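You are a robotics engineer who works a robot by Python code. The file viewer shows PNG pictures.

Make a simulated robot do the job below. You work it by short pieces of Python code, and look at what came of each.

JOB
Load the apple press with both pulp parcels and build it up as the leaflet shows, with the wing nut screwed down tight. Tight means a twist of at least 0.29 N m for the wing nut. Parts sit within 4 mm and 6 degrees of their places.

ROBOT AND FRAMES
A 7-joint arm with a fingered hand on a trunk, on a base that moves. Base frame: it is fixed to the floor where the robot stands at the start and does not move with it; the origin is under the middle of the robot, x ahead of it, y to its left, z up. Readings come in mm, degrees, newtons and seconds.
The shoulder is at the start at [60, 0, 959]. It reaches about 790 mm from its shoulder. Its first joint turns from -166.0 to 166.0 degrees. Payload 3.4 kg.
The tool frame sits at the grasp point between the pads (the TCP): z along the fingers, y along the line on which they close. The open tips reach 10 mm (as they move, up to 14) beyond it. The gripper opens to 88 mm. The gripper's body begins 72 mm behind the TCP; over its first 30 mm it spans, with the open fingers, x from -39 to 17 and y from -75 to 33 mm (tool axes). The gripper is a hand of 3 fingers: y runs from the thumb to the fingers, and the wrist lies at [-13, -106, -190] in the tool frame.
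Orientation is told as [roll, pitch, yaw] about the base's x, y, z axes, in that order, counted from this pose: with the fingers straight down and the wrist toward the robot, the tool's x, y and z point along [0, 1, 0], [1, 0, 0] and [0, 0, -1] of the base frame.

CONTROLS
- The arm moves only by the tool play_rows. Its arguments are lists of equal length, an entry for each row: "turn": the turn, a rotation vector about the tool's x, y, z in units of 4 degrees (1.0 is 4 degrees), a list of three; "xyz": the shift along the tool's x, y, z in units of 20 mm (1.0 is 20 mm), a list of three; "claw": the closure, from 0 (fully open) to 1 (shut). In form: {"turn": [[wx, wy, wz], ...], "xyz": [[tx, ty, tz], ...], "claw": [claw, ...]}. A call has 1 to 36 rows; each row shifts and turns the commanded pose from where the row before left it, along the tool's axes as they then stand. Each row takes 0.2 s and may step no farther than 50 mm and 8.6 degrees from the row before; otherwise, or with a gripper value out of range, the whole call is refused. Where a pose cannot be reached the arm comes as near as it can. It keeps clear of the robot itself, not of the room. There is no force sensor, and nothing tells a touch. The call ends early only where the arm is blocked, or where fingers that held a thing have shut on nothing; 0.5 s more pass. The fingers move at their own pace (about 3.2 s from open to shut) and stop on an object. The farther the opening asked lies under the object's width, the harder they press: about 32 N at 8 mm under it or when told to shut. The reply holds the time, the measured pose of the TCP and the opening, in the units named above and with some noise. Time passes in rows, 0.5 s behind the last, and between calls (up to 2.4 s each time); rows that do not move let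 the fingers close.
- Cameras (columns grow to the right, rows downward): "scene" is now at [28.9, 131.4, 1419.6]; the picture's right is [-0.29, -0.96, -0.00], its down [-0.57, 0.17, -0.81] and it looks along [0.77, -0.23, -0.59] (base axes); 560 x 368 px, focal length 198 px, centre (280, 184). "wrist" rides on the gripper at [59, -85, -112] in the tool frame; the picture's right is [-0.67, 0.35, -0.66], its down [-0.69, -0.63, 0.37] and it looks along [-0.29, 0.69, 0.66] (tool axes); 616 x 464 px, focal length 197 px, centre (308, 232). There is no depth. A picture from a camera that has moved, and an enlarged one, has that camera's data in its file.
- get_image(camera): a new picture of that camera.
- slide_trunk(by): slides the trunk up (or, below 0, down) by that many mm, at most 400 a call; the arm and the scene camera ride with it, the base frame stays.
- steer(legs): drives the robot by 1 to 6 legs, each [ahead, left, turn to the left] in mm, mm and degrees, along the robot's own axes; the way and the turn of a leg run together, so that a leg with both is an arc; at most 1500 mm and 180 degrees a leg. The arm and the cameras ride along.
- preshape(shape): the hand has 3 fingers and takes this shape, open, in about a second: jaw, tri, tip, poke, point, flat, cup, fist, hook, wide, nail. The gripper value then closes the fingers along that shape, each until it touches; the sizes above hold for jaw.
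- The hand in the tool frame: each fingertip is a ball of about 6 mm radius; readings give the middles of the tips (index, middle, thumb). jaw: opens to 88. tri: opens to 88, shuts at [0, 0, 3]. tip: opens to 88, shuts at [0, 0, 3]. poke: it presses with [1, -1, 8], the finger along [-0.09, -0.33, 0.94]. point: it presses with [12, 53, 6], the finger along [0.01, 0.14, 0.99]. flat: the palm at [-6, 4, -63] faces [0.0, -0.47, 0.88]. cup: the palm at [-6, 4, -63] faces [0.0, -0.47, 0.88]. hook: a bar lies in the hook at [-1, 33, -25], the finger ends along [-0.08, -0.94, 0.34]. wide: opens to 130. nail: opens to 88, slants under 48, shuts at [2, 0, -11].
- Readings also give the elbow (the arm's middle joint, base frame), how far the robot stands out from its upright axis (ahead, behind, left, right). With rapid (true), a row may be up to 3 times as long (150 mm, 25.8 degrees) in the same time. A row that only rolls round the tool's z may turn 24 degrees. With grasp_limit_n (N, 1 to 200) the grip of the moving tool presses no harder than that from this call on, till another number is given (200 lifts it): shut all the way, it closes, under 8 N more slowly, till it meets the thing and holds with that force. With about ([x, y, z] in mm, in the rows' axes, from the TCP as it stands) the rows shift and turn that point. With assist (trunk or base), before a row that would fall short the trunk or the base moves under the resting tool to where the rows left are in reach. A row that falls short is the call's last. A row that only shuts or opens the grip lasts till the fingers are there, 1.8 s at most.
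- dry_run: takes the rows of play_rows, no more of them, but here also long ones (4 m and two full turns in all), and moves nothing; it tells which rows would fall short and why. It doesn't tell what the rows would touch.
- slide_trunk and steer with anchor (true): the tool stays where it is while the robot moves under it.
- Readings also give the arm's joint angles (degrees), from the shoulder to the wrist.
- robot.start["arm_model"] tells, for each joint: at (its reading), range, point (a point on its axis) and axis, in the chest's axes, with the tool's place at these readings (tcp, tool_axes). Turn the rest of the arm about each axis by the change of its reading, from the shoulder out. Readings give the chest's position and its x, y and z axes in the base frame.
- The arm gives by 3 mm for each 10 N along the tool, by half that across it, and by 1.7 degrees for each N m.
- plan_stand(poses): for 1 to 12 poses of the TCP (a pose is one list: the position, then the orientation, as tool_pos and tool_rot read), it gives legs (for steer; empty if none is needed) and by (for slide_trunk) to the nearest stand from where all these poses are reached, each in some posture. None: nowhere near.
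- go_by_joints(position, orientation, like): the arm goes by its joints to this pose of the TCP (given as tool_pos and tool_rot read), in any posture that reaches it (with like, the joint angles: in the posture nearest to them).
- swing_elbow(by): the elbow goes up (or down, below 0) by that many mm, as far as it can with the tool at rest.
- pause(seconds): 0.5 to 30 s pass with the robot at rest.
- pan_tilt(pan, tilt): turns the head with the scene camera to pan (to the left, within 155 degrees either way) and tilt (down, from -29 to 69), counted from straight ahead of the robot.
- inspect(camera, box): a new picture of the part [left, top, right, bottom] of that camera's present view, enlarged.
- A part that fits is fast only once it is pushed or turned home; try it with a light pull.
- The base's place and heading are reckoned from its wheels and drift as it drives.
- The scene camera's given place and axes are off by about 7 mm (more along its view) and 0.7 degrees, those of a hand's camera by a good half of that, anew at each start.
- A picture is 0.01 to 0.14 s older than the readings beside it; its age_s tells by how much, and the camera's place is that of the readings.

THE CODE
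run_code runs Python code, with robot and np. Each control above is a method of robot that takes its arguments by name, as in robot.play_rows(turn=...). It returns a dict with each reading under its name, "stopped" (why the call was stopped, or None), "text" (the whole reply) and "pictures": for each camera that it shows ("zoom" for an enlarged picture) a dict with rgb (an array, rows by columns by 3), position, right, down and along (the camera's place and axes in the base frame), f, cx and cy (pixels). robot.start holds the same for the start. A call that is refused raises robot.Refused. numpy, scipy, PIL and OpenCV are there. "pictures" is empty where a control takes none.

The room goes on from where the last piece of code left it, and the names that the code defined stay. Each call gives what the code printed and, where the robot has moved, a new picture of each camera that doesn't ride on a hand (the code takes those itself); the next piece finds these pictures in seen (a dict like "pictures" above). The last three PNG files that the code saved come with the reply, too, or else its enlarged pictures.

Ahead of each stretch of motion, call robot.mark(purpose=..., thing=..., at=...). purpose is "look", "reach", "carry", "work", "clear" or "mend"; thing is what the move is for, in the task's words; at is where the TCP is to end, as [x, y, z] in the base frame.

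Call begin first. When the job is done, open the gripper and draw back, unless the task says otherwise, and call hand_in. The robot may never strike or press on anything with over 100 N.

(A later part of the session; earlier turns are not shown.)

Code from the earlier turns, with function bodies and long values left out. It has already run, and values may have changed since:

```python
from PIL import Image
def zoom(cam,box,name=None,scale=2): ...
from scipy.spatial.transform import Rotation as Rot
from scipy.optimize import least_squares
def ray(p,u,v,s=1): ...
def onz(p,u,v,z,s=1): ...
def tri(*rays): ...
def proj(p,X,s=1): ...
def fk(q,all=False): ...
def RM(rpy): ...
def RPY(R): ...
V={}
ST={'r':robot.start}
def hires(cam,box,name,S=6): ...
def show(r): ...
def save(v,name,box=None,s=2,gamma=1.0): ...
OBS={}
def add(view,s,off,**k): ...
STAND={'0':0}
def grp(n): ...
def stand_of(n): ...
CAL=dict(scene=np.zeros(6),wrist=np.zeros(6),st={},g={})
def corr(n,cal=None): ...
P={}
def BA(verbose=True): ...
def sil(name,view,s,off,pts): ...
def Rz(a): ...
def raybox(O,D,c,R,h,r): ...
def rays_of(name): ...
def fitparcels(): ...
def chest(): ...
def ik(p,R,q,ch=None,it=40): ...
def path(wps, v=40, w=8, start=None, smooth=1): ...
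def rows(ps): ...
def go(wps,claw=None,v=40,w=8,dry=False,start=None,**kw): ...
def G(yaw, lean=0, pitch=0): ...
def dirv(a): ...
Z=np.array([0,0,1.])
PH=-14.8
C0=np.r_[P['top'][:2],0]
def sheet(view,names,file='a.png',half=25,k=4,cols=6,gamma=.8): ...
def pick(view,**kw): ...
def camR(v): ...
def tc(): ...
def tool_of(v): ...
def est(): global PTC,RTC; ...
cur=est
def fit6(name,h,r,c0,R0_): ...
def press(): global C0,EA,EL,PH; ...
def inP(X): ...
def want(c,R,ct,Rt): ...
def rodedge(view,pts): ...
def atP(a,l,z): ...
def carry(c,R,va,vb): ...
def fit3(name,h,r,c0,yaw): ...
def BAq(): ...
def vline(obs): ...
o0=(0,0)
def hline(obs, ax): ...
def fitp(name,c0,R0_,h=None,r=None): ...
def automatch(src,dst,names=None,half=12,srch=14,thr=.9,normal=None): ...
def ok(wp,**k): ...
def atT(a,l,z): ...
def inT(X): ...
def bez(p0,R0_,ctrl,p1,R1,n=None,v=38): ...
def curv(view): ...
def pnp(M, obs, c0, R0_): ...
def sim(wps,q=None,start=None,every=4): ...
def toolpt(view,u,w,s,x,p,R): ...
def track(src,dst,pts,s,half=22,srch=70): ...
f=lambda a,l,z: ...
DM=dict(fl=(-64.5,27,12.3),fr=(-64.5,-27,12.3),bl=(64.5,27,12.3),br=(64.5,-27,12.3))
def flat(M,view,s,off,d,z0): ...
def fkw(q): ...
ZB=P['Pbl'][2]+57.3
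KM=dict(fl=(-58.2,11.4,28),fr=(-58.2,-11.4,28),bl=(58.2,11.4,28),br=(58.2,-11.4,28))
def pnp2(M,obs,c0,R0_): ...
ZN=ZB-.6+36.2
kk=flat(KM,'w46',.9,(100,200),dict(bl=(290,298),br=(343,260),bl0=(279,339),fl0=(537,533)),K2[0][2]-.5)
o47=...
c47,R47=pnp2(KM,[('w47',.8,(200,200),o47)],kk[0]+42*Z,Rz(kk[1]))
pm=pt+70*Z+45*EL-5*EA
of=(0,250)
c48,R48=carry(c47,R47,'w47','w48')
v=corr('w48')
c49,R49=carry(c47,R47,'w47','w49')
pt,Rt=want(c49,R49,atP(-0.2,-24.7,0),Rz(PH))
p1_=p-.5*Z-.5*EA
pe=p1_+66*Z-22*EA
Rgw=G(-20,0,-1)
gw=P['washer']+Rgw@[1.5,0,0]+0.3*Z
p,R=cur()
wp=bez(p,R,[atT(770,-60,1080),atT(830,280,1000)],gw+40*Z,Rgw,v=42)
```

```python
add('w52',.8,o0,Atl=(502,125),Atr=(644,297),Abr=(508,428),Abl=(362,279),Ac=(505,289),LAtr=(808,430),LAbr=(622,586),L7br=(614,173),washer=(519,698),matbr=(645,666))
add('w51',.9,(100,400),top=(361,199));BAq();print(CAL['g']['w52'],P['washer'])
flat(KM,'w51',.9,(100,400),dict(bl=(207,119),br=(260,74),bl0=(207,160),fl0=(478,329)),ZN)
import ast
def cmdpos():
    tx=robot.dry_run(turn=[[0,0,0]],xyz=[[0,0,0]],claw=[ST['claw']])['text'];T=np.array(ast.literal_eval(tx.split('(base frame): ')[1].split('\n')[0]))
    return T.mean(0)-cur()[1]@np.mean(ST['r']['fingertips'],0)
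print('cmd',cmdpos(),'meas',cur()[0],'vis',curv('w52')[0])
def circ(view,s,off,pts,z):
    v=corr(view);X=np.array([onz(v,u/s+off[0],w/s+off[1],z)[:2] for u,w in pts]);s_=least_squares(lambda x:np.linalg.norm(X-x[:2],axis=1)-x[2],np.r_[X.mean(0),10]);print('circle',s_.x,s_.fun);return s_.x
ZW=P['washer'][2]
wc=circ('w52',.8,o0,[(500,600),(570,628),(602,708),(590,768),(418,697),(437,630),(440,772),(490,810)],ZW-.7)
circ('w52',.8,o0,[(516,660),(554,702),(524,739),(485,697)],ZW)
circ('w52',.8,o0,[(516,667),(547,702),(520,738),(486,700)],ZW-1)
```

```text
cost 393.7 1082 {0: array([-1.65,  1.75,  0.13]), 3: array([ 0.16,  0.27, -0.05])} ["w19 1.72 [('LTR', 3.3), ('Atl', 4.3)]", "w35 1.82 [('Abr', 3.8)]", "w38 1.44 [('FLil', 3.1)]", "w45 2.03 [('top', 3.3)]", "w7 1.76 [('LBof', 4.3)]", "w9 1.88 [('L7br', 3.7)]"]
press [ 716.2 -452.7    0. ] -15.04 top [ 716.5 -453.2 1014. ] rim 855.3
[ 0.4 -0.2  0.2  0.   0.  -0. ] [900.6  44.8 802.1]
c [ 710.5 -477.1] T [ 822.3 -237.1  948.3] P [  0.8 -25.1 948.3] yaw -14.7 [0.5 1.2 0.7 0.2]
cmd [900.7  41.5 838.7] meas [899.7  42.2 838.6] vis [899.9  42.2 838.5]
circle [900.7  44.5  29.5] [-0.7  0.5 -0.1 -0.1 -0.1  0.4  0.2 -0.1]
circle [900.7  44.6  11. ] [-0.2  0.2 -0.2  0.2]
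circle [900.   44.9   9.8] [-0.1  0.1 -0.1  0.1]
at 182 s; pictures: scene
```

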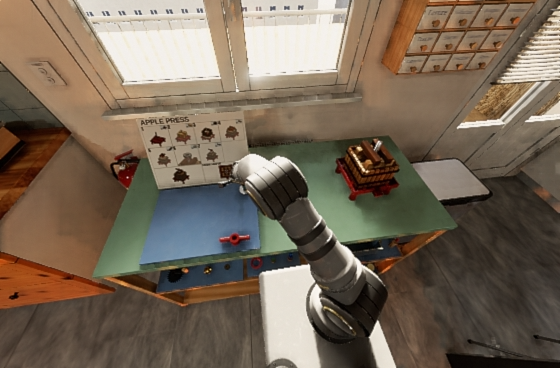

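```python
Rgw=G(-20,0,0);gw=np.r_[wc[:2],ZW-.3]+Rgw@[1.3,0,0]
go([(gw+22*Z,Rgw,12),(gw+6*Z,Rgw,9),(gw,Rgw,4)],start=((curv('w52')[0]+np.array([900.7,41.5,838.7]))/2,cur()[1]))
hires('wrist',[200,170,380,360],'w53',S=4)
print(cur()[0]-gw)
go([(gw,Rgw)]*4,claw=.5,start=(gw,Rgw),grasp_limit_n=10)
hires('wrist',[200,170,380,360],'w54',S=4)
robot.mark(purpose='carry',thing='washer',at=atP(0,1,986).tolist())
go([(gw+4*Z,Rgw),(gw+12*Z,Rgw),(gw+20*Z-2*EA,Rgw),(gw+30*Z-6*EA,Rgw)],start=(gw,Rgw))
hires('wrist',[200,170,380,360],'w55',S=4)
Image.fromarray(np.hstack([V['w54']['rgb'],V['w55']['rgb']])).save('a.png')
```

```text
stopped: None | t 183.5 pos [901.9, 45.7, 802.0] rot [-0.1, 0.0, -19.9] w 70.8 
 q [-41.7, 49.1, -17.5, 92.2, -39.5, 11.9, 72.7] base [305.8, 6.2, -17.3] chest [305.8, 8.9, 1056.8] tips [[5.3, 40.2, 2.4], [-10.1, 41.6, 3.9], [-0.2, -42.0, 3.4]]
err [0.4 0.  0.2] [-0.   0.   0.1]
[0.4 0.  0.2]
stopped: None | t 185.0 pos [901.8, 45.5, 801.6] rot [-0.1, 0.1, -19.9] w 52.0 
 q [-41.6, 49.1, -17.5, 92.2, -39.5, 11.9, 72.7] base [305.8, 6.2, -17.3] chest [305.9, 8.8, 1056.8] tips [[4.8, 31.5, 3.0], [-10.1, 31.1, 2.3], [-0.6, -31.8, 3.4]]
err [ 0.3 -0.2 -0.2] [0.  0.1 0.1]
stopped: None | t 186.3 pos [896.0, 45.4, 832.2] rot [-0.1, 0.0, -19.9] w 52.1 
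 q [-40.8, 43.2, -15.8, 95.1, -39.1, 14.6, 70.0] base [305.8, 6.3, -17.3] chest [305.8, 8.8, 1056.8] tips [[4.8, 31.5, 3.0], [-10.1, 31.1, 2.3], [-0.6, -31.8, 3.4]]
err [ 0.3 -1.5  1. ] [-0.1  0.   0.1]
at 186 s; pictures: scene, a.png
```

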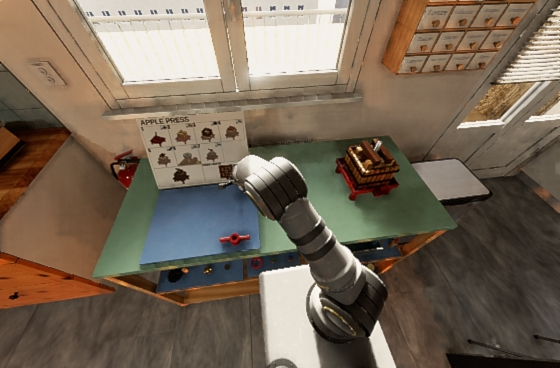

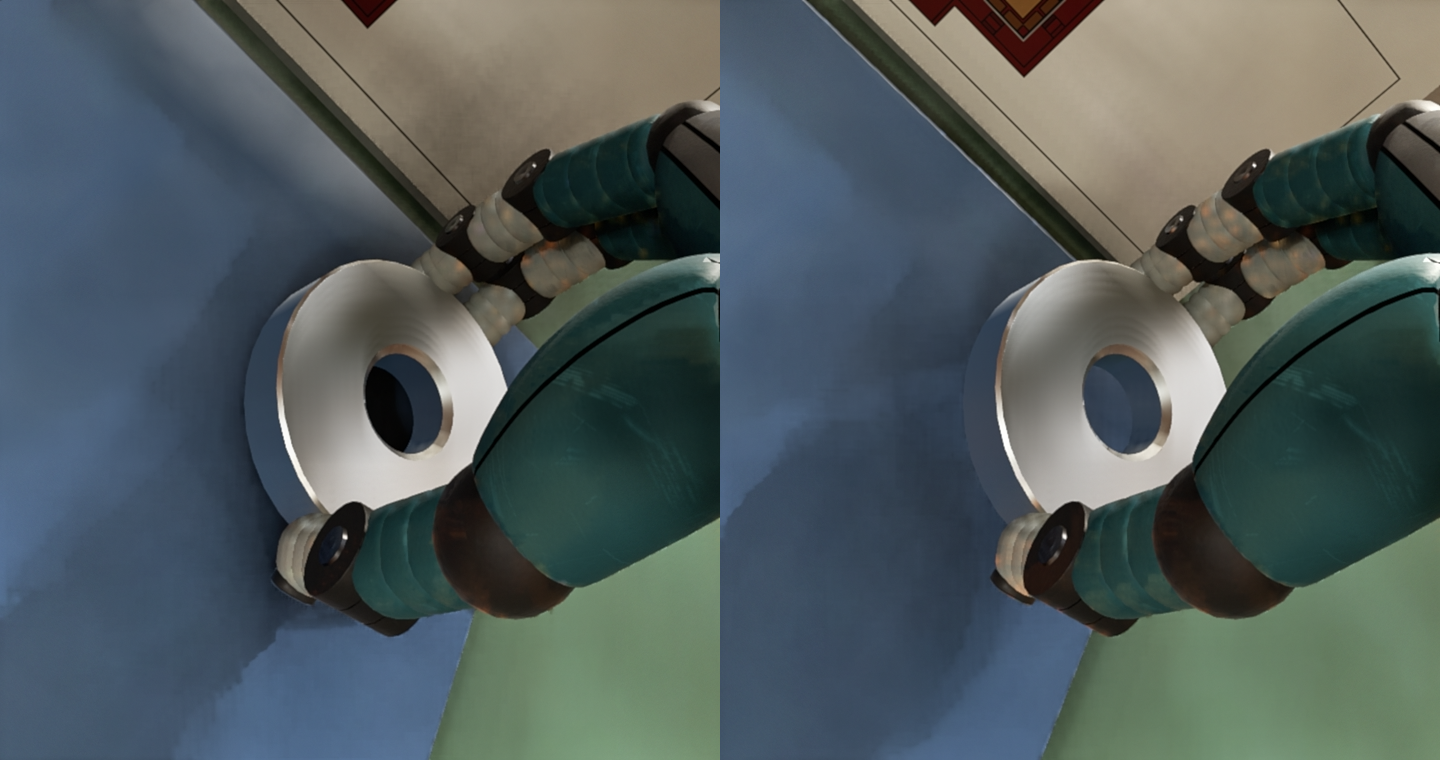

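```python
automatch('w52','w54',['Abr']);automatch('w52','w55',['Abr','LAtr']);BAq();ZW=P['washer'][2]
hp=[(398,344),(430,358),(453,405),(445,446),(415,460),(380,440),(364,390),(374,356)]
h54=circ('w54',1,o0,hp,ZW);circ('w54',1,o0,[(372,259),(412,266),(470,308),(503,372),(284,385),(300,315),(298,465)],ZW)
cW,RW=carry(np.r_[h54[:2],ZW],np.eye(3),'w54','w55');p,R=cur();print('hole in tool',R.T@(cW-p))
top=np.r_[(P['top'][:2]+C0[:2])/2,P['top'][2]]
pt,Rt=want(cW,RW,top+19*Z,Rz(-10));print(inP(pt),RPY(Rt))
wp=bez(p,R,[atT(810,300,1000),atT(810,-100,1080),pt+35*Z],pt,Rt,v=32)
print([inP(w_[0]).round().tolist() for w_ in wp[-7:]])
if ok(wp):
    go(wp)
    hires('wrist',[110,130,410,464],'w56',S=4);save('w56','a.png',s=.9,gamma=.8)
    hires('scene',[330,110,423,200],'s56');save('s56','b.png',s=1.5,gamma=.8)
```

```text
w54 1 matched, mean shift [-3.9  1.4]
w55 2 matched, mean shift [ 1.1 -1.6]
cost 395.9 1088 {0: array([-1.65,  1.74,  0.13]), 3: array([ 0.15,  0.27, -0.05])} ["w19 1.73 [('LTR', 3.3), ('Atl', 4.3)]", "w35 1.79 [('Abr', 3.6)]", "w38 1.43 [('FLil', 3.1)]", "w45 2.02 [('top', 3.3)]", "w7 1.76 [('LBof', 4.3)]", "w9 1.88 [('L7br', 3.7)]"]
press [ 716.2 -452.7    0. ] -15.04 top [ 716.5 -453.2 1014.1] rim 855.3
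circle [901.4  44.4  11.2] [ 0.  -0.1 -0.   0.1 -0.1  0.  -0.1  0.1]
circle [901.7  44.1  28.7] [ 0.2  0.1  0.4 -0.4 -0.2 -0.5  0.5]
hole in tool [-0.5 -0.3 -0.4]
[   0.6    0.2 1032.6] [  0.    0.1 -29.9]
[[2.0, 146.0, 1049.0], [1.0, 115.0, 1053.0], [1.0, 84.0, 1055.0], [0.0, 53.0, 1055.0], [0.0, 22.0, 1051.0], [0.0, 4.0, 1042.0], [1.0, 0.0, 1033.0]]
22 every row is in reach
stopped: None | t 191.8 pos [717.7, -454.1, 1032.4] rot [0.0, 0.1, -30.1] w 52.9 
 q [34.4, 31.6, -7.6, 72.2, 28.4, 45.9, -41.6] base [305.8, 6.2, -17.3] chest [305.2, 5.8, 1057.0] tips [[5.1, 31.4, 3.3], [-9.2, 30.8, 2.6], [-0.6, -31.8, 3.4]]
err [ 0.5 -0.6 -0.2] [-0.  -0.  -0.3]
at 192 s; pictures: scene, a.png, b.png
```

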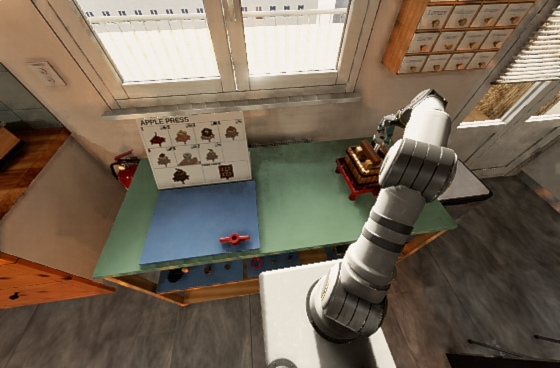

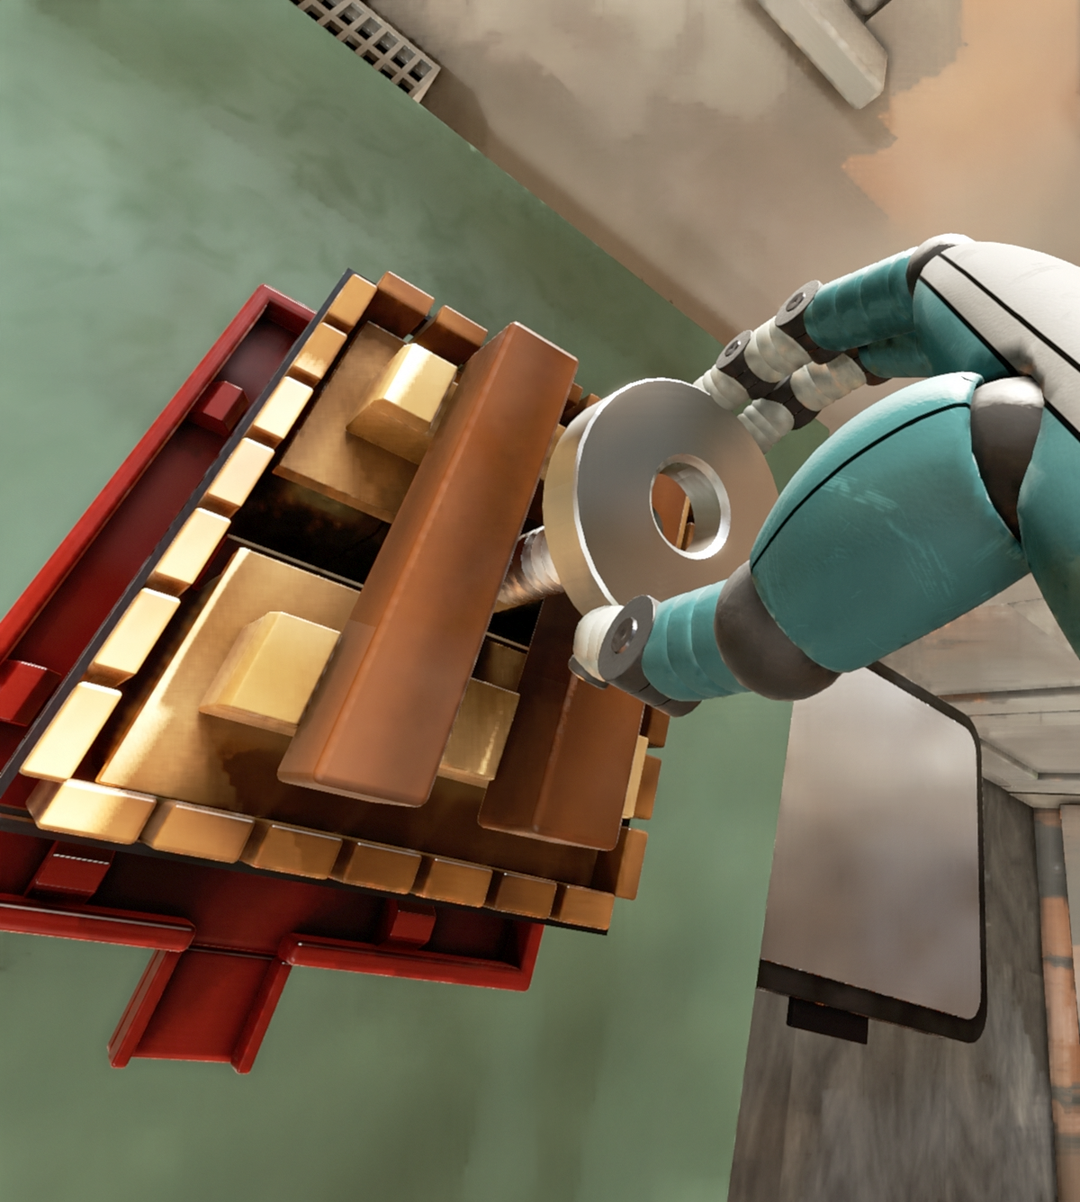

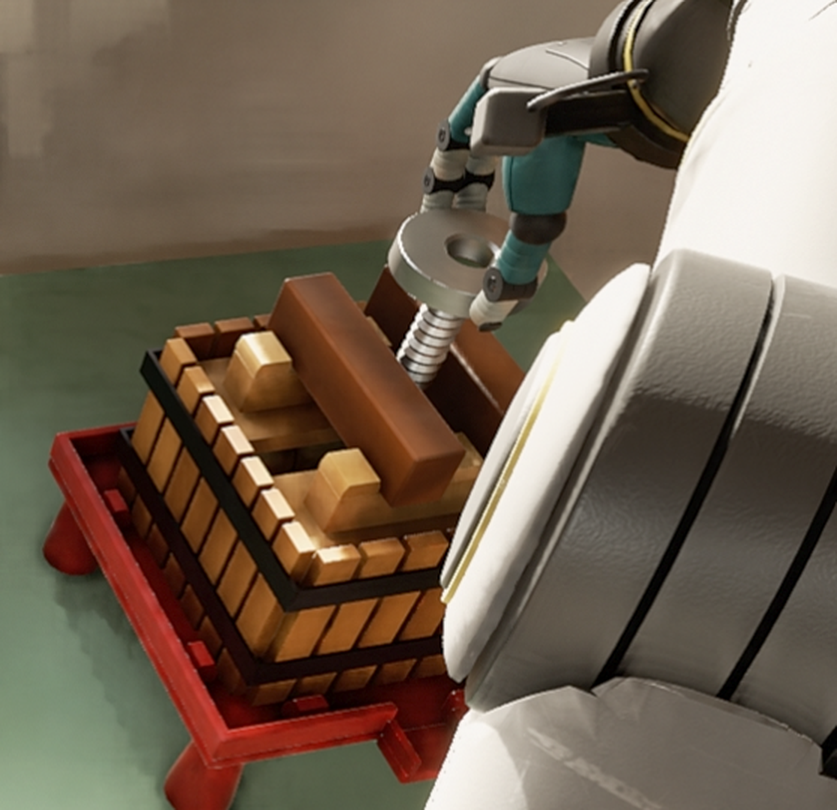

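```python
add('w56',.9,o0,Pbl=(263,284),NHbl=(348,267),NBlb=(354,273),Pfr=(528,991),NHfr=(607,935),NBfr=(610,930),FLil=(54,855),FLir=(109,864),Lbl=(514,320),Lbr=(579,361),Lfr=(423,807),Lfl=(316,778))
add('w48',.9,(0,250),Lbl=(130,372),Lbr=(241,291),Lfr=(668,565),Lfl=(634,682));add('s46',2,(100,100),Lbl=(247,54),Lbr=(307,44),Lfr=(480,286),Lfl=(414,297))
add('w50',.9,(0,250),Lbl=(177,323),Lbr=(290,243),Lfr=(741,542),Lfl=(711,660))
automatch('s46','s56');BAq();print(CAL['g']['w56'])
c56,R56=carry(np.r_[h54[:2],ZW],np.eye(3),'w54','w56');print(inP(c56),inP(P['top']))
x=circ('w56',.9,o0,[(681,454),(710,467),(731,509),(724,546),(697,559),(666,541),(651,496),(660,465)],c56[2]);print(inP(np.r_[x[:2],c56[2]]))
y=circ('s56',1.5,o0,[(465,232),(444,247),(475,267),(493,248),(485,237),(453,262)],c56[2]);print(inP(np.r_[y[:2],c56[2]]))
y=circ('s56',1.5,o0,[(455,209),(415,214),(398,238),(420,273),(455,290),(495,215)],c56[2]-.3);print(inP(np.r_[y[:2],c56[2]]))
rodedge('w56',[(535/.9,530/.9),(545/.9,597/.9)]);rodedge('s56',[(414/1.5,317/1.5),(456/1.5,335/1.5),(399/1.5,349/1.5),(438/1.5,370/1.5)])
print('cmd',inP(cmdpos()),'meas',inP(cur()[0]),'vis',inP(curv('w56')[0]))
```

```text
s56 9 matched, mean shift [-0.5  0.2]
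cost 441.9 1142 {0: array([-1.64,  1.69,  0.13]), 3: array([ 0.16,  0.28, -0.05])} ["w19 1.73 [('LTR', 3.3), ('Atl', 4.3)]", "w35 1.78 [('Abr', 3.6)]", "w37 1.54 [('NHfl', 3.2)]", "w38 1.61 [('NHfl', 3.1), ('FLil', 3.2)]", "w45 2.01 [('top', 3.5)]", "w56 3.08 [('Lbl', 6.3), ('Lbr', 4.2), ('Lfl', 5.9)]", "w7 1.8 [('LBof', 4.5)]", "w9 1.88 [('L7br', 3.7)]"]
press [ 716.2 -452.7    0. ] -15.06 top [ 716.5 -453.2 1014. ] rim 855.2
[-0.3  0.1  0.7  0.   0.   0. ]
[   1.2   -0.3 1031.9] [   0.4   -0.4 1014. ]
circle [ 717.  -453.1   11.2] [ 0.1 -0.2 -0.   0.1 -0.  -0.  -0.1  0.1]
[   0.8   -0.1 1031.9]
circle [ 718.  -452.8   11.2] [ 0.3 -1.1  0.  -1.1  1.   1. ]
[   1.8    0.4 1031.9]
circle [ 717.1 -453.2   28.7] [-1.   0.3  0.2  0.2 -0.3  0.7]
[   1.    -0.2 1031.9]
rod edge -8.89 971.7
rod edge 8.77 966.7
rod edge -9.23 993.5
rod edge 9.05 992.2
rod edge -8.95 975.7
rod edge 9.15 972.4
cmd [  -0.9    1.3 1029.8] meas [   1.2   -0.2 1032.4] vis [   1.     0.4 1031.7]
at 192 s; pictures: scene
```

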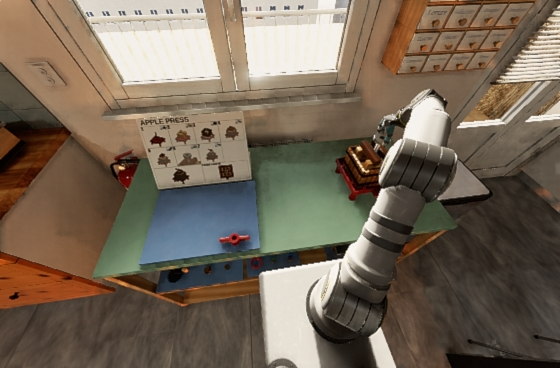

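```python
for k in [k for k in OBS if k[1] in('Lbl','Lbr','Lfr','Lfl')]: OBS.pop(k)
p,R=cur();p1_=p-.6*EA
go([(p1_-6*Z,R,4),(p1_-24*Z,R,3.5)])
hires('wrist',[110,130,410,464],'w57',S=4);automatch('w56','w57',thr=.85,srch=20);BAq()
c57,R57=carry(np.r_[x[:2],c56[2]],np.eye(3),'w56','w57');print(inP(c57))
track('w56','w57',dict(a=(548,500),b=(640,380),c=(775,490)),.9,srch=15,half=20)
save('w57','a.png',(300,250,1100,950),s=1,gamma=.8)
```

```text
stopped: None | t 193.9 pos [716.6, -452.2, 1006.9] rot [0.0, 0.2, -30.1] w 51.8 
 q [35.2, 32.1, -6.5, 75.9, 29.8, 42.0, -44.2] base [305.8, 6.2, -17.3] chest [305.3, 5.7, 1057.0] tips [[4.6, 32.0, 2.3], [-8.7, 31.5, 2.9], [-0.6, -31.8, 3.4]]
err [-0.3  0.9 -1.9] [0.1 0.1 0. ]
w57 8 matched, mean shift [ 1.2 -4.6]
cost 424.2 1138 {0: array([-1.64,  1.74,  0.13]), 3: array([ 0.18,  0.26, -0.05])} ["w19 1.72 [('LTR', 3.3), ('Atl', 4.3)]", "w35 1.79 [('Abr', 3.6)]", "w37 1.53 [('NHfl', 3.2)]", "w38 1.59 [('NHfl', 3.1), ('FLil', 3.2)]", "w45 2.0 [('top', 3.5)]", "w57 1.81 [('NHbl', 3.4)]", "w7 1.81 [('LBof', 4.6)]", "w9 1.88 [('L7br', 3.7)]"]
press [ 716.3 -452.8    0. ] -15.05 top [ 716.5 -453.2 1014. ] rim 855.1
[  -1.1   -0.1 1006.4]
[('a', 1, -1, 0.93), ('b', 4, -2, 0.9), ('c', 0, 0, 0.99)]
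at 194 s; pictures: scene, a.png
```

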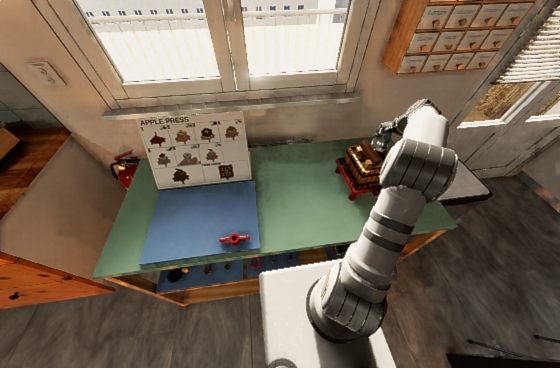

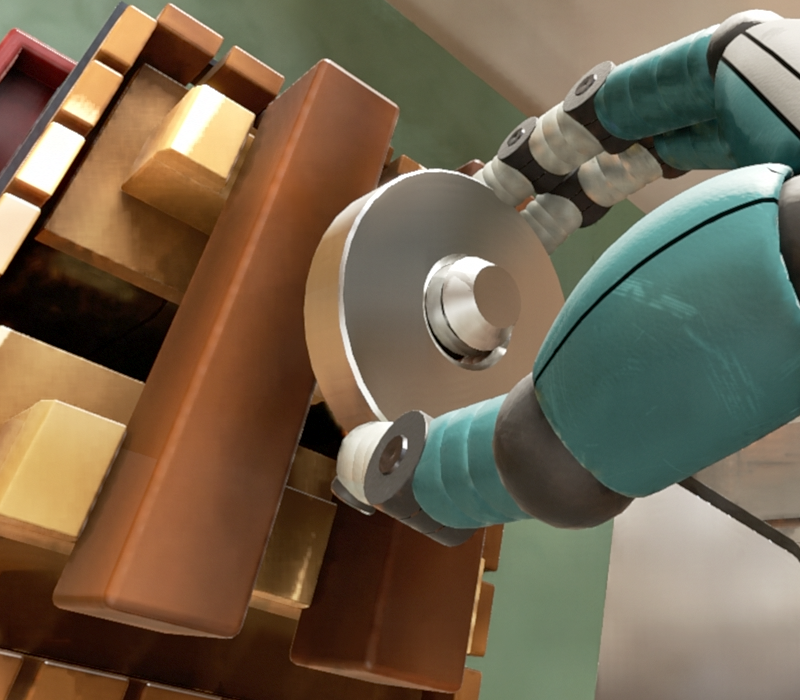

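```python
p,R=cur();p1_=p+.8*EA-19.6*Z
go([(p1_+6*Z,R,5),(p1_,R,3)])
pe=p1_+52*Z
robot.mark(purpose='clear',thing='washer',at=pe.tolist())
go([(p1_,R)]*3+[(p1_+6*Z,R),(p1_+25*Z,R),(pe,R)],claw=[.22],start=(p1_,R))
hires('wrist',[110,130,410,464],'w58',S=4);automatch('w56','w58',thr=.85,srch=20);save('w58','b.png',(200,250,1000,950),s=.9,gamma=.8)
v=corr('s29');ZT=P['nut2'][2];a=onz(v,1015,770,ZT,2);b=onz(v,1376,738,ZT,2);NH=np.degrees(np.arctan2(*(a-b)[1::-1]));print(P['nut2'],NH,np.linalg.norm(a-b))
Rgn=G(NH-90,0,0);gn=P['nut2']+Rgn@[1.3,0,0]-9*Z
robot.mark(purpose='reach',thing='wing nut',at=gn.tolist())
p,R=cur()
wp=bez(p,R,[atT(860,0,1080),atT(760,330,980)],gn+45*Z,Rgn,v=42);sim(wp+[(gn,Rgn)],every=6)
if ok(wp+[(gn,Rgn)]):
    go(wp,claw=[.22,.22,.22,.45])
    hires('wrist',[110,130,410,464],'w59',S=4);save('w59','a.png',s=.8,gamma=.9)
    hires('scene',[325,120,418,205],'s59');automatch('s46','s59');save('s59','c.png',(100,100,460,370),s=2,gamma=.8)
```

```text
stopped: None | t 195.1 pos [715.4, -452.2, 989.2] rot [0.0, 0.0, -30.1] w 51.6 
 q [35.7, 33.0, -5.6, 77.9, 30.8, 39.1, -45.9] base [305.8, 6.3, -17.3] chest [304.9, 5.9, 1057.1] tips [[5.1, 30.6, 3.3], [-8.7, 31.5, 2.9], [-0.6, -31.8, 3.4]]
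err [-1.1  0.9  2.2] [-0.1 -0.1 -0.1]
stopped: None | t 197.7 pos [715.2, -450.1, 1037.4] rot [0.0, 0.1, -30.1] w 69.4 
 q [34.6, 30.7, -7.5, 72.3, 27.9, 46.6, -41.2] base [305.8, 6.2, -17.3] chest [305.1, 5.9, 1057.0] tips [[5.4, 39.4, 2.8], [-8.8, 39.1, 2.9], [0.4, -42.0, 3.0]]
err [-2.6  1.3 -1.1] [-0.1 -0.1 -0. ]
w58 8 matched, mean shift [4.3 4.7]
[696.  163.3 819.1] 68.6820373199454 107.1853498150619
0 [ 818. -211. 1038.] [ 35.  30.  -7.  73.  28.  46. -41.] 0
6 [ 821.   -7. 1041.] [  8.   9.  -8. 101.   9.  33. -12.] 0
12 [755. 221. 980.] [-19.   3.   3. 121. -39.  28.  59.] 0
18 [623. 366. 864.] [-45.  18.  13. 129. -74.  37. 123.] 0
21 [613. 370. 810.] [-49.  28.  11. 129. -87.  37. 140.] 0
21 every row is in reach
stopped: None | t 202.9 pos [694.9, 164.4, 856.2] rot [0.0, -0.1, -21.4] w 48.2 
 q [-45.5, 18.8, 13.9, 130.2, -75.2, 37.9, 126.4] base [305.8, 6.3, -17.3] chest [306.1, 8.3, 1057.4] tips [[5.3, 29.4, 3.9], [-8.6, 29.9, 3.0], [0.0, -30.4, 3.4]]
err [-0.9 -0.3  0.6] [-0.  -0.  -0.1]
s59 9 matched, mean shift [-0.5  0.1]
at 203 s; pictures: scene, b.png, a.png, c.png
```

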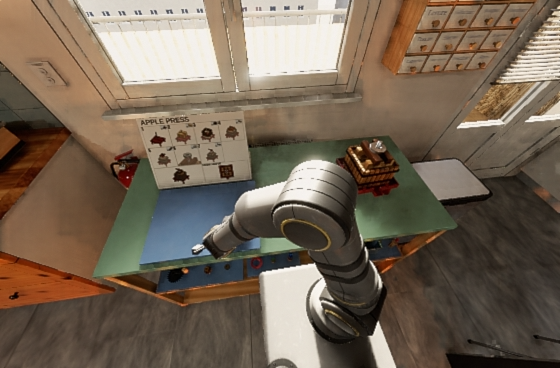

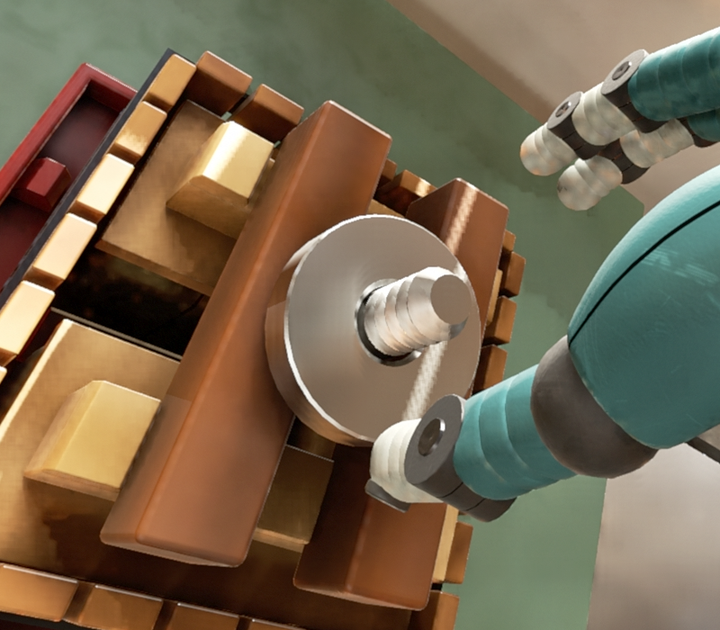

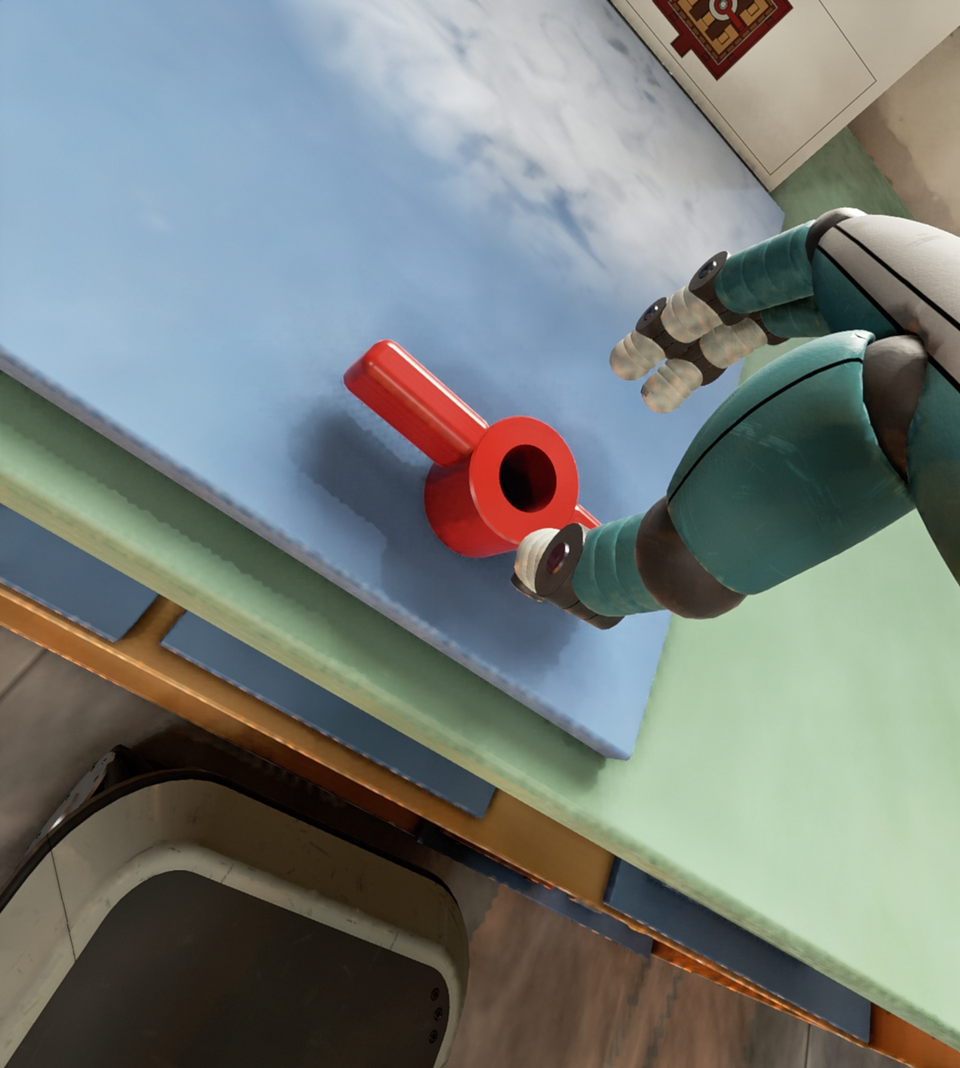

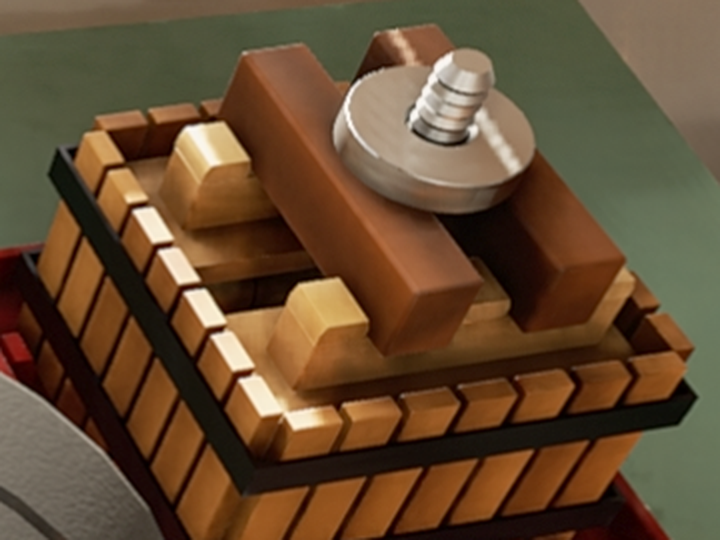

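```python
add('w58',.9,(200,250),top=(451,299));add('w59',.8,o0,nut2=(527,478),matfr=(629,760),matbr=(785,212),LAbr=(769,175),LAtr=(877,80),Abr=(717,81));BAq();ZB=P['Pbl'][2]+56.8
print('near w48');flat(DM,'w48',.9,(0,250),dict(f_bl=(476,638),f_br=(548,678),m_bl=(577,446),m_br=(631,483),fl=(314,732)),ZB)
print('near w50');flat(DM,'w50',.9,(0,250),dict(f_bl=(533,613),f_br=(615,660),fl=(363,719)),ZB)
print('near w51');flat(DM,'w51',.9,(100,400),dict(f_bl=(329,428),f_br=(385,463),m_bl=(422,289),m_br=(464,319),fl=(205,500),fr=(362,586)),ZB)
print('near w56');flat(DM,'w56',.9,o0,dict(f_bl=(341,631),f_br=(296,727),m_bl=(519,694),m_br=(493,781),fl=(242,547),fr=(95,783)),ZB)
print('near w58');flat(DM,'w58',.9,(200,250),dict(f_bl=(160,401),f_br=(115,491),m_bl=(333,461),m_br=(306,542),fl=(64,319)),ZB)
print('near s59');flat(DM,'s59',2,(100,100),dict(f_fl=(299,284),f_bl=(340,278),f_br=(368,321)),ZB)
print('near s46');flat(DM,'s46',2,(100,100),dict(f_fl=(289,286),f_bl=(330,280),f_br=(358,324)),ZB)
print('far w56');flat(DM,'w56',.9,o0,dict(fl=(368,321),fr=(274,471),f_fl=(413,342),f_bl=(457,367),f_br=(431,422)),ZB)
print('right block w58');flat(KM,'w58',.9,(200,250),dict(bl=(456,177),br=(508,209),fr=(425,610),fl0=(292,585)),ZN)
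print('left block w58');flat(KM,'w58',.9,(200,250),dict(bl=(330,99),br=(392,138),fr=(243,566),fl0=(99,541)),ZN)
print('right block s59');flat(KM,'s59',2,(100,100),dict(bl=(377,31),br=(435,23),fr=(627,258),fl=(563,269),fl0=(528,333)),ZN)
save('w58','a.png',(60,250,960,1150),s=1,gamma=.7)
```

```text
cost 452.3 1186 {0: array([-1.7 ,  1.62,  0.13]), 3: array([ 0.21,  0.28, -0.05])} ["w16 1.25 [('matfl', 3.4)]", "w19 1.72 [('LTR', 3.3), ('Atl', 4.3)]", "w27 1.87 [('FLol', 3.3)]", "w30 1.85 [('matfr', 3.2)]", "w35 1.79 [('Abr', 3.8)]", "w37 1.65 [('NHfl', 3.5)]", "w38 1.73 [('NHfl', 3.4), ('FLil', 3.2)]", "w45 2.01 [('top', 3.6)]", "w57 1.9 [('NHbl', 3.6)]", "w7 1.82 [('LBof', 4.6)]", "w9 1.89 [('L7br', 3.7)]"]
press [ 716.3 -452.8    0. ] -15.06 top [ 716.5 -453.3 1013.9] rim 854.9
near w48
c [ 678.3 -442.8] T [ 781.2 -214.3  911.7] P [-39.3  -0.2 911.7] yaw -105.4 [0.  0.3 0.7 0.3 1.1]
near w50
c [ 679.9 -443.3] T [ 782.9 -214.2  911.7] P [-37.6  -0.2 911.7] yaw -103.5 [0.7 1.1 0.8]
near w51
c [ 676.8 -445.4] T [ 780.5 -217.2  911.7] P [-40.1  -3.1 911.7] yaw -105.7 [0.5 0.2 1.1 0.2 1.3 0.8]
near w56
c [ 677.7 -445.4] T [ 781.4 -216.9  911.7] P [-39.2  -2.8 911.7] yaw -105.4 [0.6 0.7 0.7 1.  0.8 1.2]
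near w58
c [ 677.8 -445.5] T [ 781.5 -216.9  911.7] P [-39.1  -2.9 911.7] yaw -104.9 [0.4 0.6 0.5 0.2 0.7]
near s59
c [ 678.3 -447.1] T [ 782.5 -218.3  911.7] P [-38.1  -4.3 911.7] yaw -105.5 [0.4 0.4 0. ]
near s46
c [ 678.8 -443.5] T [ 781.9 -214.7  911.7] P [-38.6  -0.7 911.7] yaw -106.1 [0.4 0.4 0.3]
far w56
c [ 754.4 -463. ] T [ 859.8 -210.3  911.7] P [ 39.5   0.1 911.7] yaw -104.4 [0.4 2.2 0.8 0.8 0.6]
right block w58
c [ 709.9 -477.1] T [ 821.8 -237.3  948.3] P [  0.2 -25.1 948.3] yaw -14.3 [0.5 0.2 0.4 0.3]
left block w58
c [ 722.2 -430.2] T [ 819.2 -188.8  948.3] P [ -0.1  23.5 948.3] yaw -14.5 [0.8 0.3 0.5 0.7]
right block s59
c [ 710.4 -479.1] T [ 822.8 -239.   948.3] P [  1.1 -26.9 948.3] yaw -14.6 [1.2 0.9 0.5 0.4 1.3]
at 203 s; pictures: a.png
```

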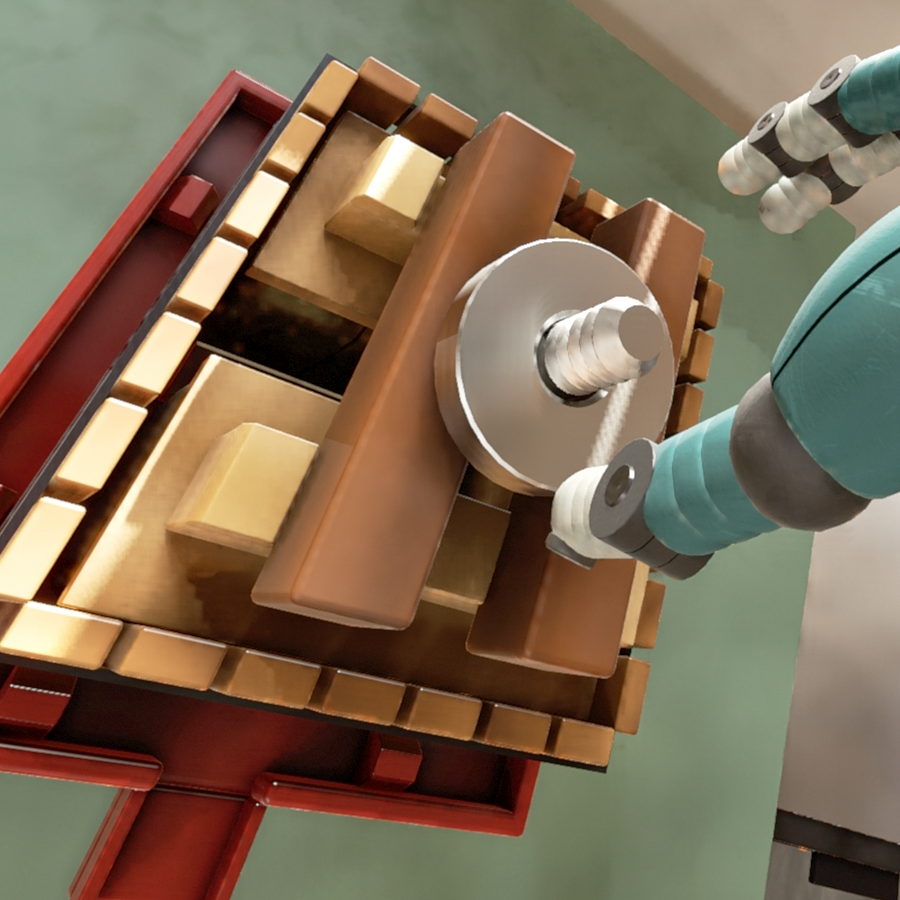

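```python
ZT=P['nut2'][2];print(P['nut2'])
nc=circ('w59',.8,o0,[(520,416),(560,435),(579,482),(572,520),(468,478),(480,435),(490,532)],ZT-.3);circ('w59',.8,o0,[(525,444),(556,478),(530,513),(499,478),(547,454),(508,503)],ZT)
v=corr('w59');a=onz(v,400,345,ZT-1,.8);b=onz(v,485,422,ZT-1,.8);c=onz(v,595,517,ZT-1,.8);NH=np.degrees(np.arctan2(*(a-c)[1::-1]));print(NH)
for u,w in[(350,392),(430,458),(343,379)]:
    o,d=ray(v,u,w,.8);o=Rz(NH).T@(o-np.r_[nc[:2],ZT]);d=Rz(NH).T@d;print(o+d*(5.2-o[1])/d[1])
Rgn=G(NH-90,0,0);gn=np.r_[nc[:2],ZT]+Rgn@[1.0,0,0]-9.5*Z
st=(curv('w59')[0]+cmdpos())/2
go([(gn+22*Z,Rgn,12),(gn,Rgn,9)],start=(st,cur()[1]))
go([(gn,Rgn)]*4,claw=.75,start=(gn,Rgn),grasp_limit_n=14)
hires('wrist',[170,150,400,380],'w60',S=4)
robot.mark(purpose='carry',thing='wing nut',at=atP(0,0,1027).tolist())
go([(gn+4*Z,Rgn),(gn+14*Z,Rgn),(gn+35*Z+5*EA,Rgn)],start=(gn,Rgn))
hires('wrist',[170,150,400,380],'w61',S=4)
Image.fromarray(np.hstack([V['w60']['rgb'][150:800,50:800],V['w61']['rgb'][150:800,50:800]])).save('a.png')
```

```text
[696.3 163.6 818.6]
circle [696.1 163.4  18.2] [-0.1  0.1 -0.1  0.1 -0.2  0.2  0. ]
circle [696.6 163.2   9.5] [-0.  -0.2 -0.  -0.2  0.2  0.2]
68.85217734957331
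[ 50.    5.2 -17.1]
[ 21.8   5.2 -17. ]
[ 53.7   5.2 -14. ]
stopped: None | t 204.7 pos [697.5, 166.7, 809.9] rot [-0.1, -0.1, -20.9] w 48.2 
 q [-48.1, 28.4, 11.2, 128.6, -87.0, 37.0, 139.4] base [305.8, 6.3, -17.3] chest [306.2, 8.4, 1057.4] tips [[5.3, 29.4, 3.9], [-8.6, 29.9, 3.0], [0.0, -30.4, 3.4]]
err [0.9 2.7 0.5] [-0.2 -0.   0.2]
stopped: None | t 206.2 pos [697.3, 165.1, 809.9] rot [-0.1, -0.1, -20.9] w 30.0 
 q [-48.0, 28.3, 11.2, 128.7, -87.1, 36.9, 139.5] base [305.8, 6.3, -17.3] chest [306.2, 8.4, 1057.4] tips [[5.5, 20.6, 2.4], [-8.5, 20.9, 3.0], [1.5, -21.3, 1.2]]
err [0.1 0.6 1. ] [-0.2  0.   0.2]
stopped: None | t 207.4 pos [700.2, 163.3, 845.3] rot [-0.1, 0.0, -20.9] w 29.4 
 q [-45.8, 21.4, 12.8, 129.4, -78.5, 37.0, 128.9] base [305.8, 6.2, -17.3] chest [306.3, 8.4, 1057.4] tips [[5.5, 20.6, 2.4], [-8.5, 20.9, 3.0], [1.5, -21.3, 1.2]]
err [-0.5  0.5  1. ] [-0.2  0.   0.3]
at 207 s; pictures: scene, a.png
```

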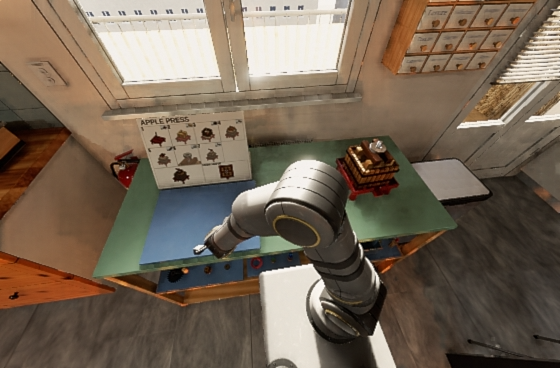

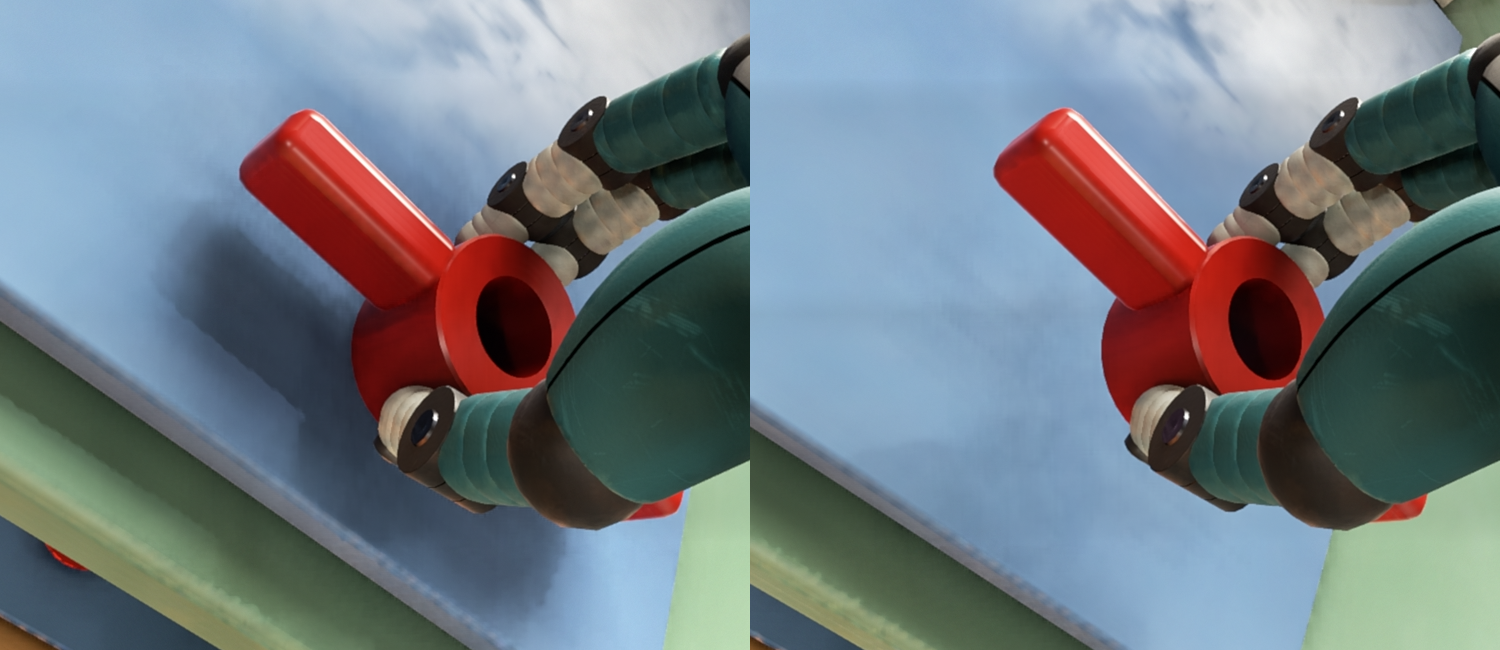

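```python
def nutres(data,c,R,dm):
    Rh,Rb,H,L,T,Hw,r=dm;o=[]
    for kind,O,D in data:
        a=(O-c)@R;d=D@R
        if kind=='wing': o.append(raybox(O,D,c+R@[0,0,-Hw/2],R,np.array([L,T/2,Hw/2]),r));continue
        z,rad={'hole':(0,Rb),'top':(-.3,Rh),'bot':(-H+.3,Rh)}[kind]
        X=a+d*((z-a[:,2])/d[:,2])[:,None];n=X[:,:2]/np.linalg.norm(X[:,:2],axis=1)[:,None];dr=(d[:,:2]*n).sum(1)
        o.append((np.linalg.norm(X[:,:2],axis=1)-rad)*np.abs(d[:,2])/np.hypot(d[:,2],dr))
    return np.concatenate(o)
def ndata(obs):
    out=[]
    for v,s,off,dd in obs:
        cv_=corr(v)
        for k,pts in dd.items():
            rr=[ray(cv_,u/s+off[0],w/s+off[1]) for u,w in pts];out.append((k,np.array([r[0] for r in rr]),np.array([r[1] for r in rr])))
    return out
def njac(res,n): return lambda x:np.stack([(res(x+e*.02)-res(x-e*.02))/.04 for e in np.eye(n)],1)
d0=ndata([('w59',.8,o0,dict(top=[(520,416),(560,435),(579,482),(572,520),(468,478),(480,435),(490,532)],hole=[(525,444),(556,478),(530,513),(499,478),(547,454),(508,503)],bot=[(425,495),(438,538),(475,558)],wing=[(385,340),(420,366),(470,409),(362,356),(343,379),(370,408),(420,451),(590,513)])),
 ('w31',.8,o0,dict(top=[(312,69),(360,90),(392,160),(375,193),(280,115)],hole=[(330,100),(371,143),(350,168),(311,124)],bot=[(227,145),(240,115),(290,222)],wing=[(200,189),(260,155),(141,233),(172,265),(230,235),(280,205),(395,77),(425,62),(442,88),(415,111)])),
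 ('s29',2,o0,dict(top=[(1198,699),(1133,760),(1252,748)],hole=[(1195,727),(1161,757),(1223,753),(1190,785)],bot=[(1200,849)],wing=[(1070,751),(1008,783),(1080,807),(1310,729),(1383,755),(1320,785)]))])
def res(x): return nutres(d0,np.r_[nc[:2],ZT]+x[:3],Rz(NH+x[3]),x[4:])
s=least_squares(res,[0,0,0,0,18,9.4,27,54.5,11.5,17,3],jac=njac(res,11),loss='soft_l1',f_scale=.5);ND=s.x[4:]
with np.printoptions(precision=2): print(s.x,s.fun.std())
def fitnut(obs,c0,R0_,upright=False):
    d=ndata(obs)
    def res(x): return np.r_[nutres(d,c0+x[:3],Rot.from_rotvec(np.radians(x[3:])).as_matrix()@R0_,ND),x[3:5]*(5 if upright else .02),x[[0,1,2,5]]*.002]
    s=least_squares(res,np.full(6,.05),jac=njac(res,6),loss='soft_l1',f_scale=.5);c=c0+s.x[:3];R=Rot.from_rotvec(np.radians(s.x[3:])).as_matrix()@R0_
    print('nut top',c,'inP',inP(c),'rpy',Rot.from_matrix(R).as_euler('xyz',degrees=True),'rms %.2f'%s.fun[:-6].std());return c,R
n61=dict(top=[(1242,236),(1290,257),(1321,305),(1188,315),(1200,365),(1205,256)],hole=[(1257,278),(1285,292),(1302,340),(1272,380),(1243,362),(1228,318)],bot=[(1101,355),(1112,310),(1112,398)],wing=[(1060,107),(1110,147),(1180,221),(1025,133),(993,173),(1040,228),(1100,285),(1400,521),(1427,502)])
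c61,R61=fitnut([('w61',1,(50-750,150),n61)],np.r_[nc[:2],ZT+35],Rz(NH));p,R=tool_of('w61');print(R.T@(c61-p))
c,A=chest();st0=dict(ST['r'])
for dl,dz in[(150,0),(220,0),(220,50),(300,50)]:
    ch=(c-dl*A[:,1]+dz*Z,A);q=np.array([30,30,0,80,40,50,-70.]);out=[]
    for yw in range(90,-181,-30):
        for y2 in(yw+20,yw+10,yw): q,e=ik(atP(0,0,1026),G(y2),q,ch)
        out.append((yw,int(q[3]),int(q[5]),int(q[6]),int(e)))
    print(dl,dz,out)
```

```text
[ 0.66  0.01  0.17  0.07 18.05  9.46 27.31 54.66 11.74 20.04  3.76] 0.36330208972007355
nut top [700.6 161.6 853.6] inP [-174.7  589.2  853.6] rpy [ 0.9 -1.1 68.9] rms 0.17
[-2.5  0.  -8.5]
150 0 [(90, 8, 115, -121, 40), (60, 2, 115, -42, 548), (30, 2, 72, 172, 1261), (0, 2, 115, 172, 1156), (-30, 2, 87, 172, 1195), (-60, 2, 104, 172, 1102), (-90, 2, 115, 172, 1153), (-120, 2, 98, 172, 1180), (-150, 2, 70, 172, 1250), (-180, 2, 90, 172, 1259)]
220 0 [(90, 4, 115, -112, 45), (60, 2, 101, 172, 1096), (30, 2, 115, 172, 1083), (0, 2, 115, 172, 1198), (-30, 2, 100, 172, 1119), (-60, 2, 98, 172, 977), (-90, 2, 115, 172, 1032), (-120, 2, 115, 135, 690), (-150, 2, 115, 135, 222), (-180, 13, 115, 140, 161)]
220 50 [(90, 40, 103, -122, 0), (60, 67, 79, -106, 0), (30, 88, 56, -89, 0), (0, 102, 34, -64, 0), (-30, 109, 20, -8, 0), (-60, 106, 29, 51, 0), (-90, 94, 49, 78, 0), (-120, 76, 73, 96, 0), (-150, 52, 99, 115, 0), (-180, 15, 115, 146, 60)]
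300 50 [(90, 55, 93, -117, 0), (60, 78, 71, -102, 0), (30, 96, 48, -84, 0), (0, 108, 27, -52, 0), (-30, 111, 20, 17, 0), (-60, 105, 36, 67, 0), (-90, 92, 57, 89, 0), (-120, 73, 80, 105, 0), (-150, 49, 104, 125, 0), (-180, 16, 115, 156, 71)]
at 207 s; pictures: none, as the robot has not moved
```

```python
p,R=cur()
wp=bez(p,R,[atT(660,330,960)],atT(790,190,1020),G(0),v=36)
if ok(wp):
    go(wp)
    r=show(robot.slide_trunk(by=50))
    r=show(robot.steer(legs=[[0,-230,0]]))
    for i in range(12,62):STAND[str(i)]=4
    hires('scene',[135,130,235,262],'s62m');hires('wrist',[150,150,460,464],'w62',S=4)
    save('w62','a.png',s=.8,gamma=.8)
```

```text
11 every row is in reach
stopped: None | t 210.1 pos [812.7, -60.4, 1018.3] rot [0.2, -0.2, -0.3] w 28.9 
 q [-14.9, 4.5, -8.1, 111.7, 15.3, 27.8, -21.6] base [305.8, 6.3, -17.3] chest [306.4, 7.9, 1057.4] tips [[5.5, 20.6, 2.4], [-8.5, 20.9, 3.0], [-1.6, -20.6, 1.9]]
err [ 2.9 -0.3 -1.4] [ 0.2 -0.2 -0.3]
stopped: None | t 211.4 pos [811.6, -61.6, 1069.2] rot [0.1, -0.2, -0.3] w 28.4 
 q [-12.6, 4.5, -5.7, 111.9, 14.9, 27.5, -21.3] base [305.8, 6.3, -17.3] chest [305.1, 7.7, 1106.7] tips [[5.5, 20.6, 2.4], [-8.5, 20.9, 3.0], [0.5, -21.0, 3.3]]
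stopped: None | t 213.2 pos [741.6, -278.2, 1068.2] rot [0.1, -0.2, -0.2] w 28.1 
 q [-12.6, 4.5, -5.7, 111.9, 14.9, 27.5, -21.3] base [239.2, -212.0, -17.7] chest [236.4, -211.0, 1107.2] tips [[5.5, 20.6, 2.4], [-9.0, 19.5, 3.1], [0.8, -20.6, 2.6]]
at 213 s; pictures: scene, a.png
```

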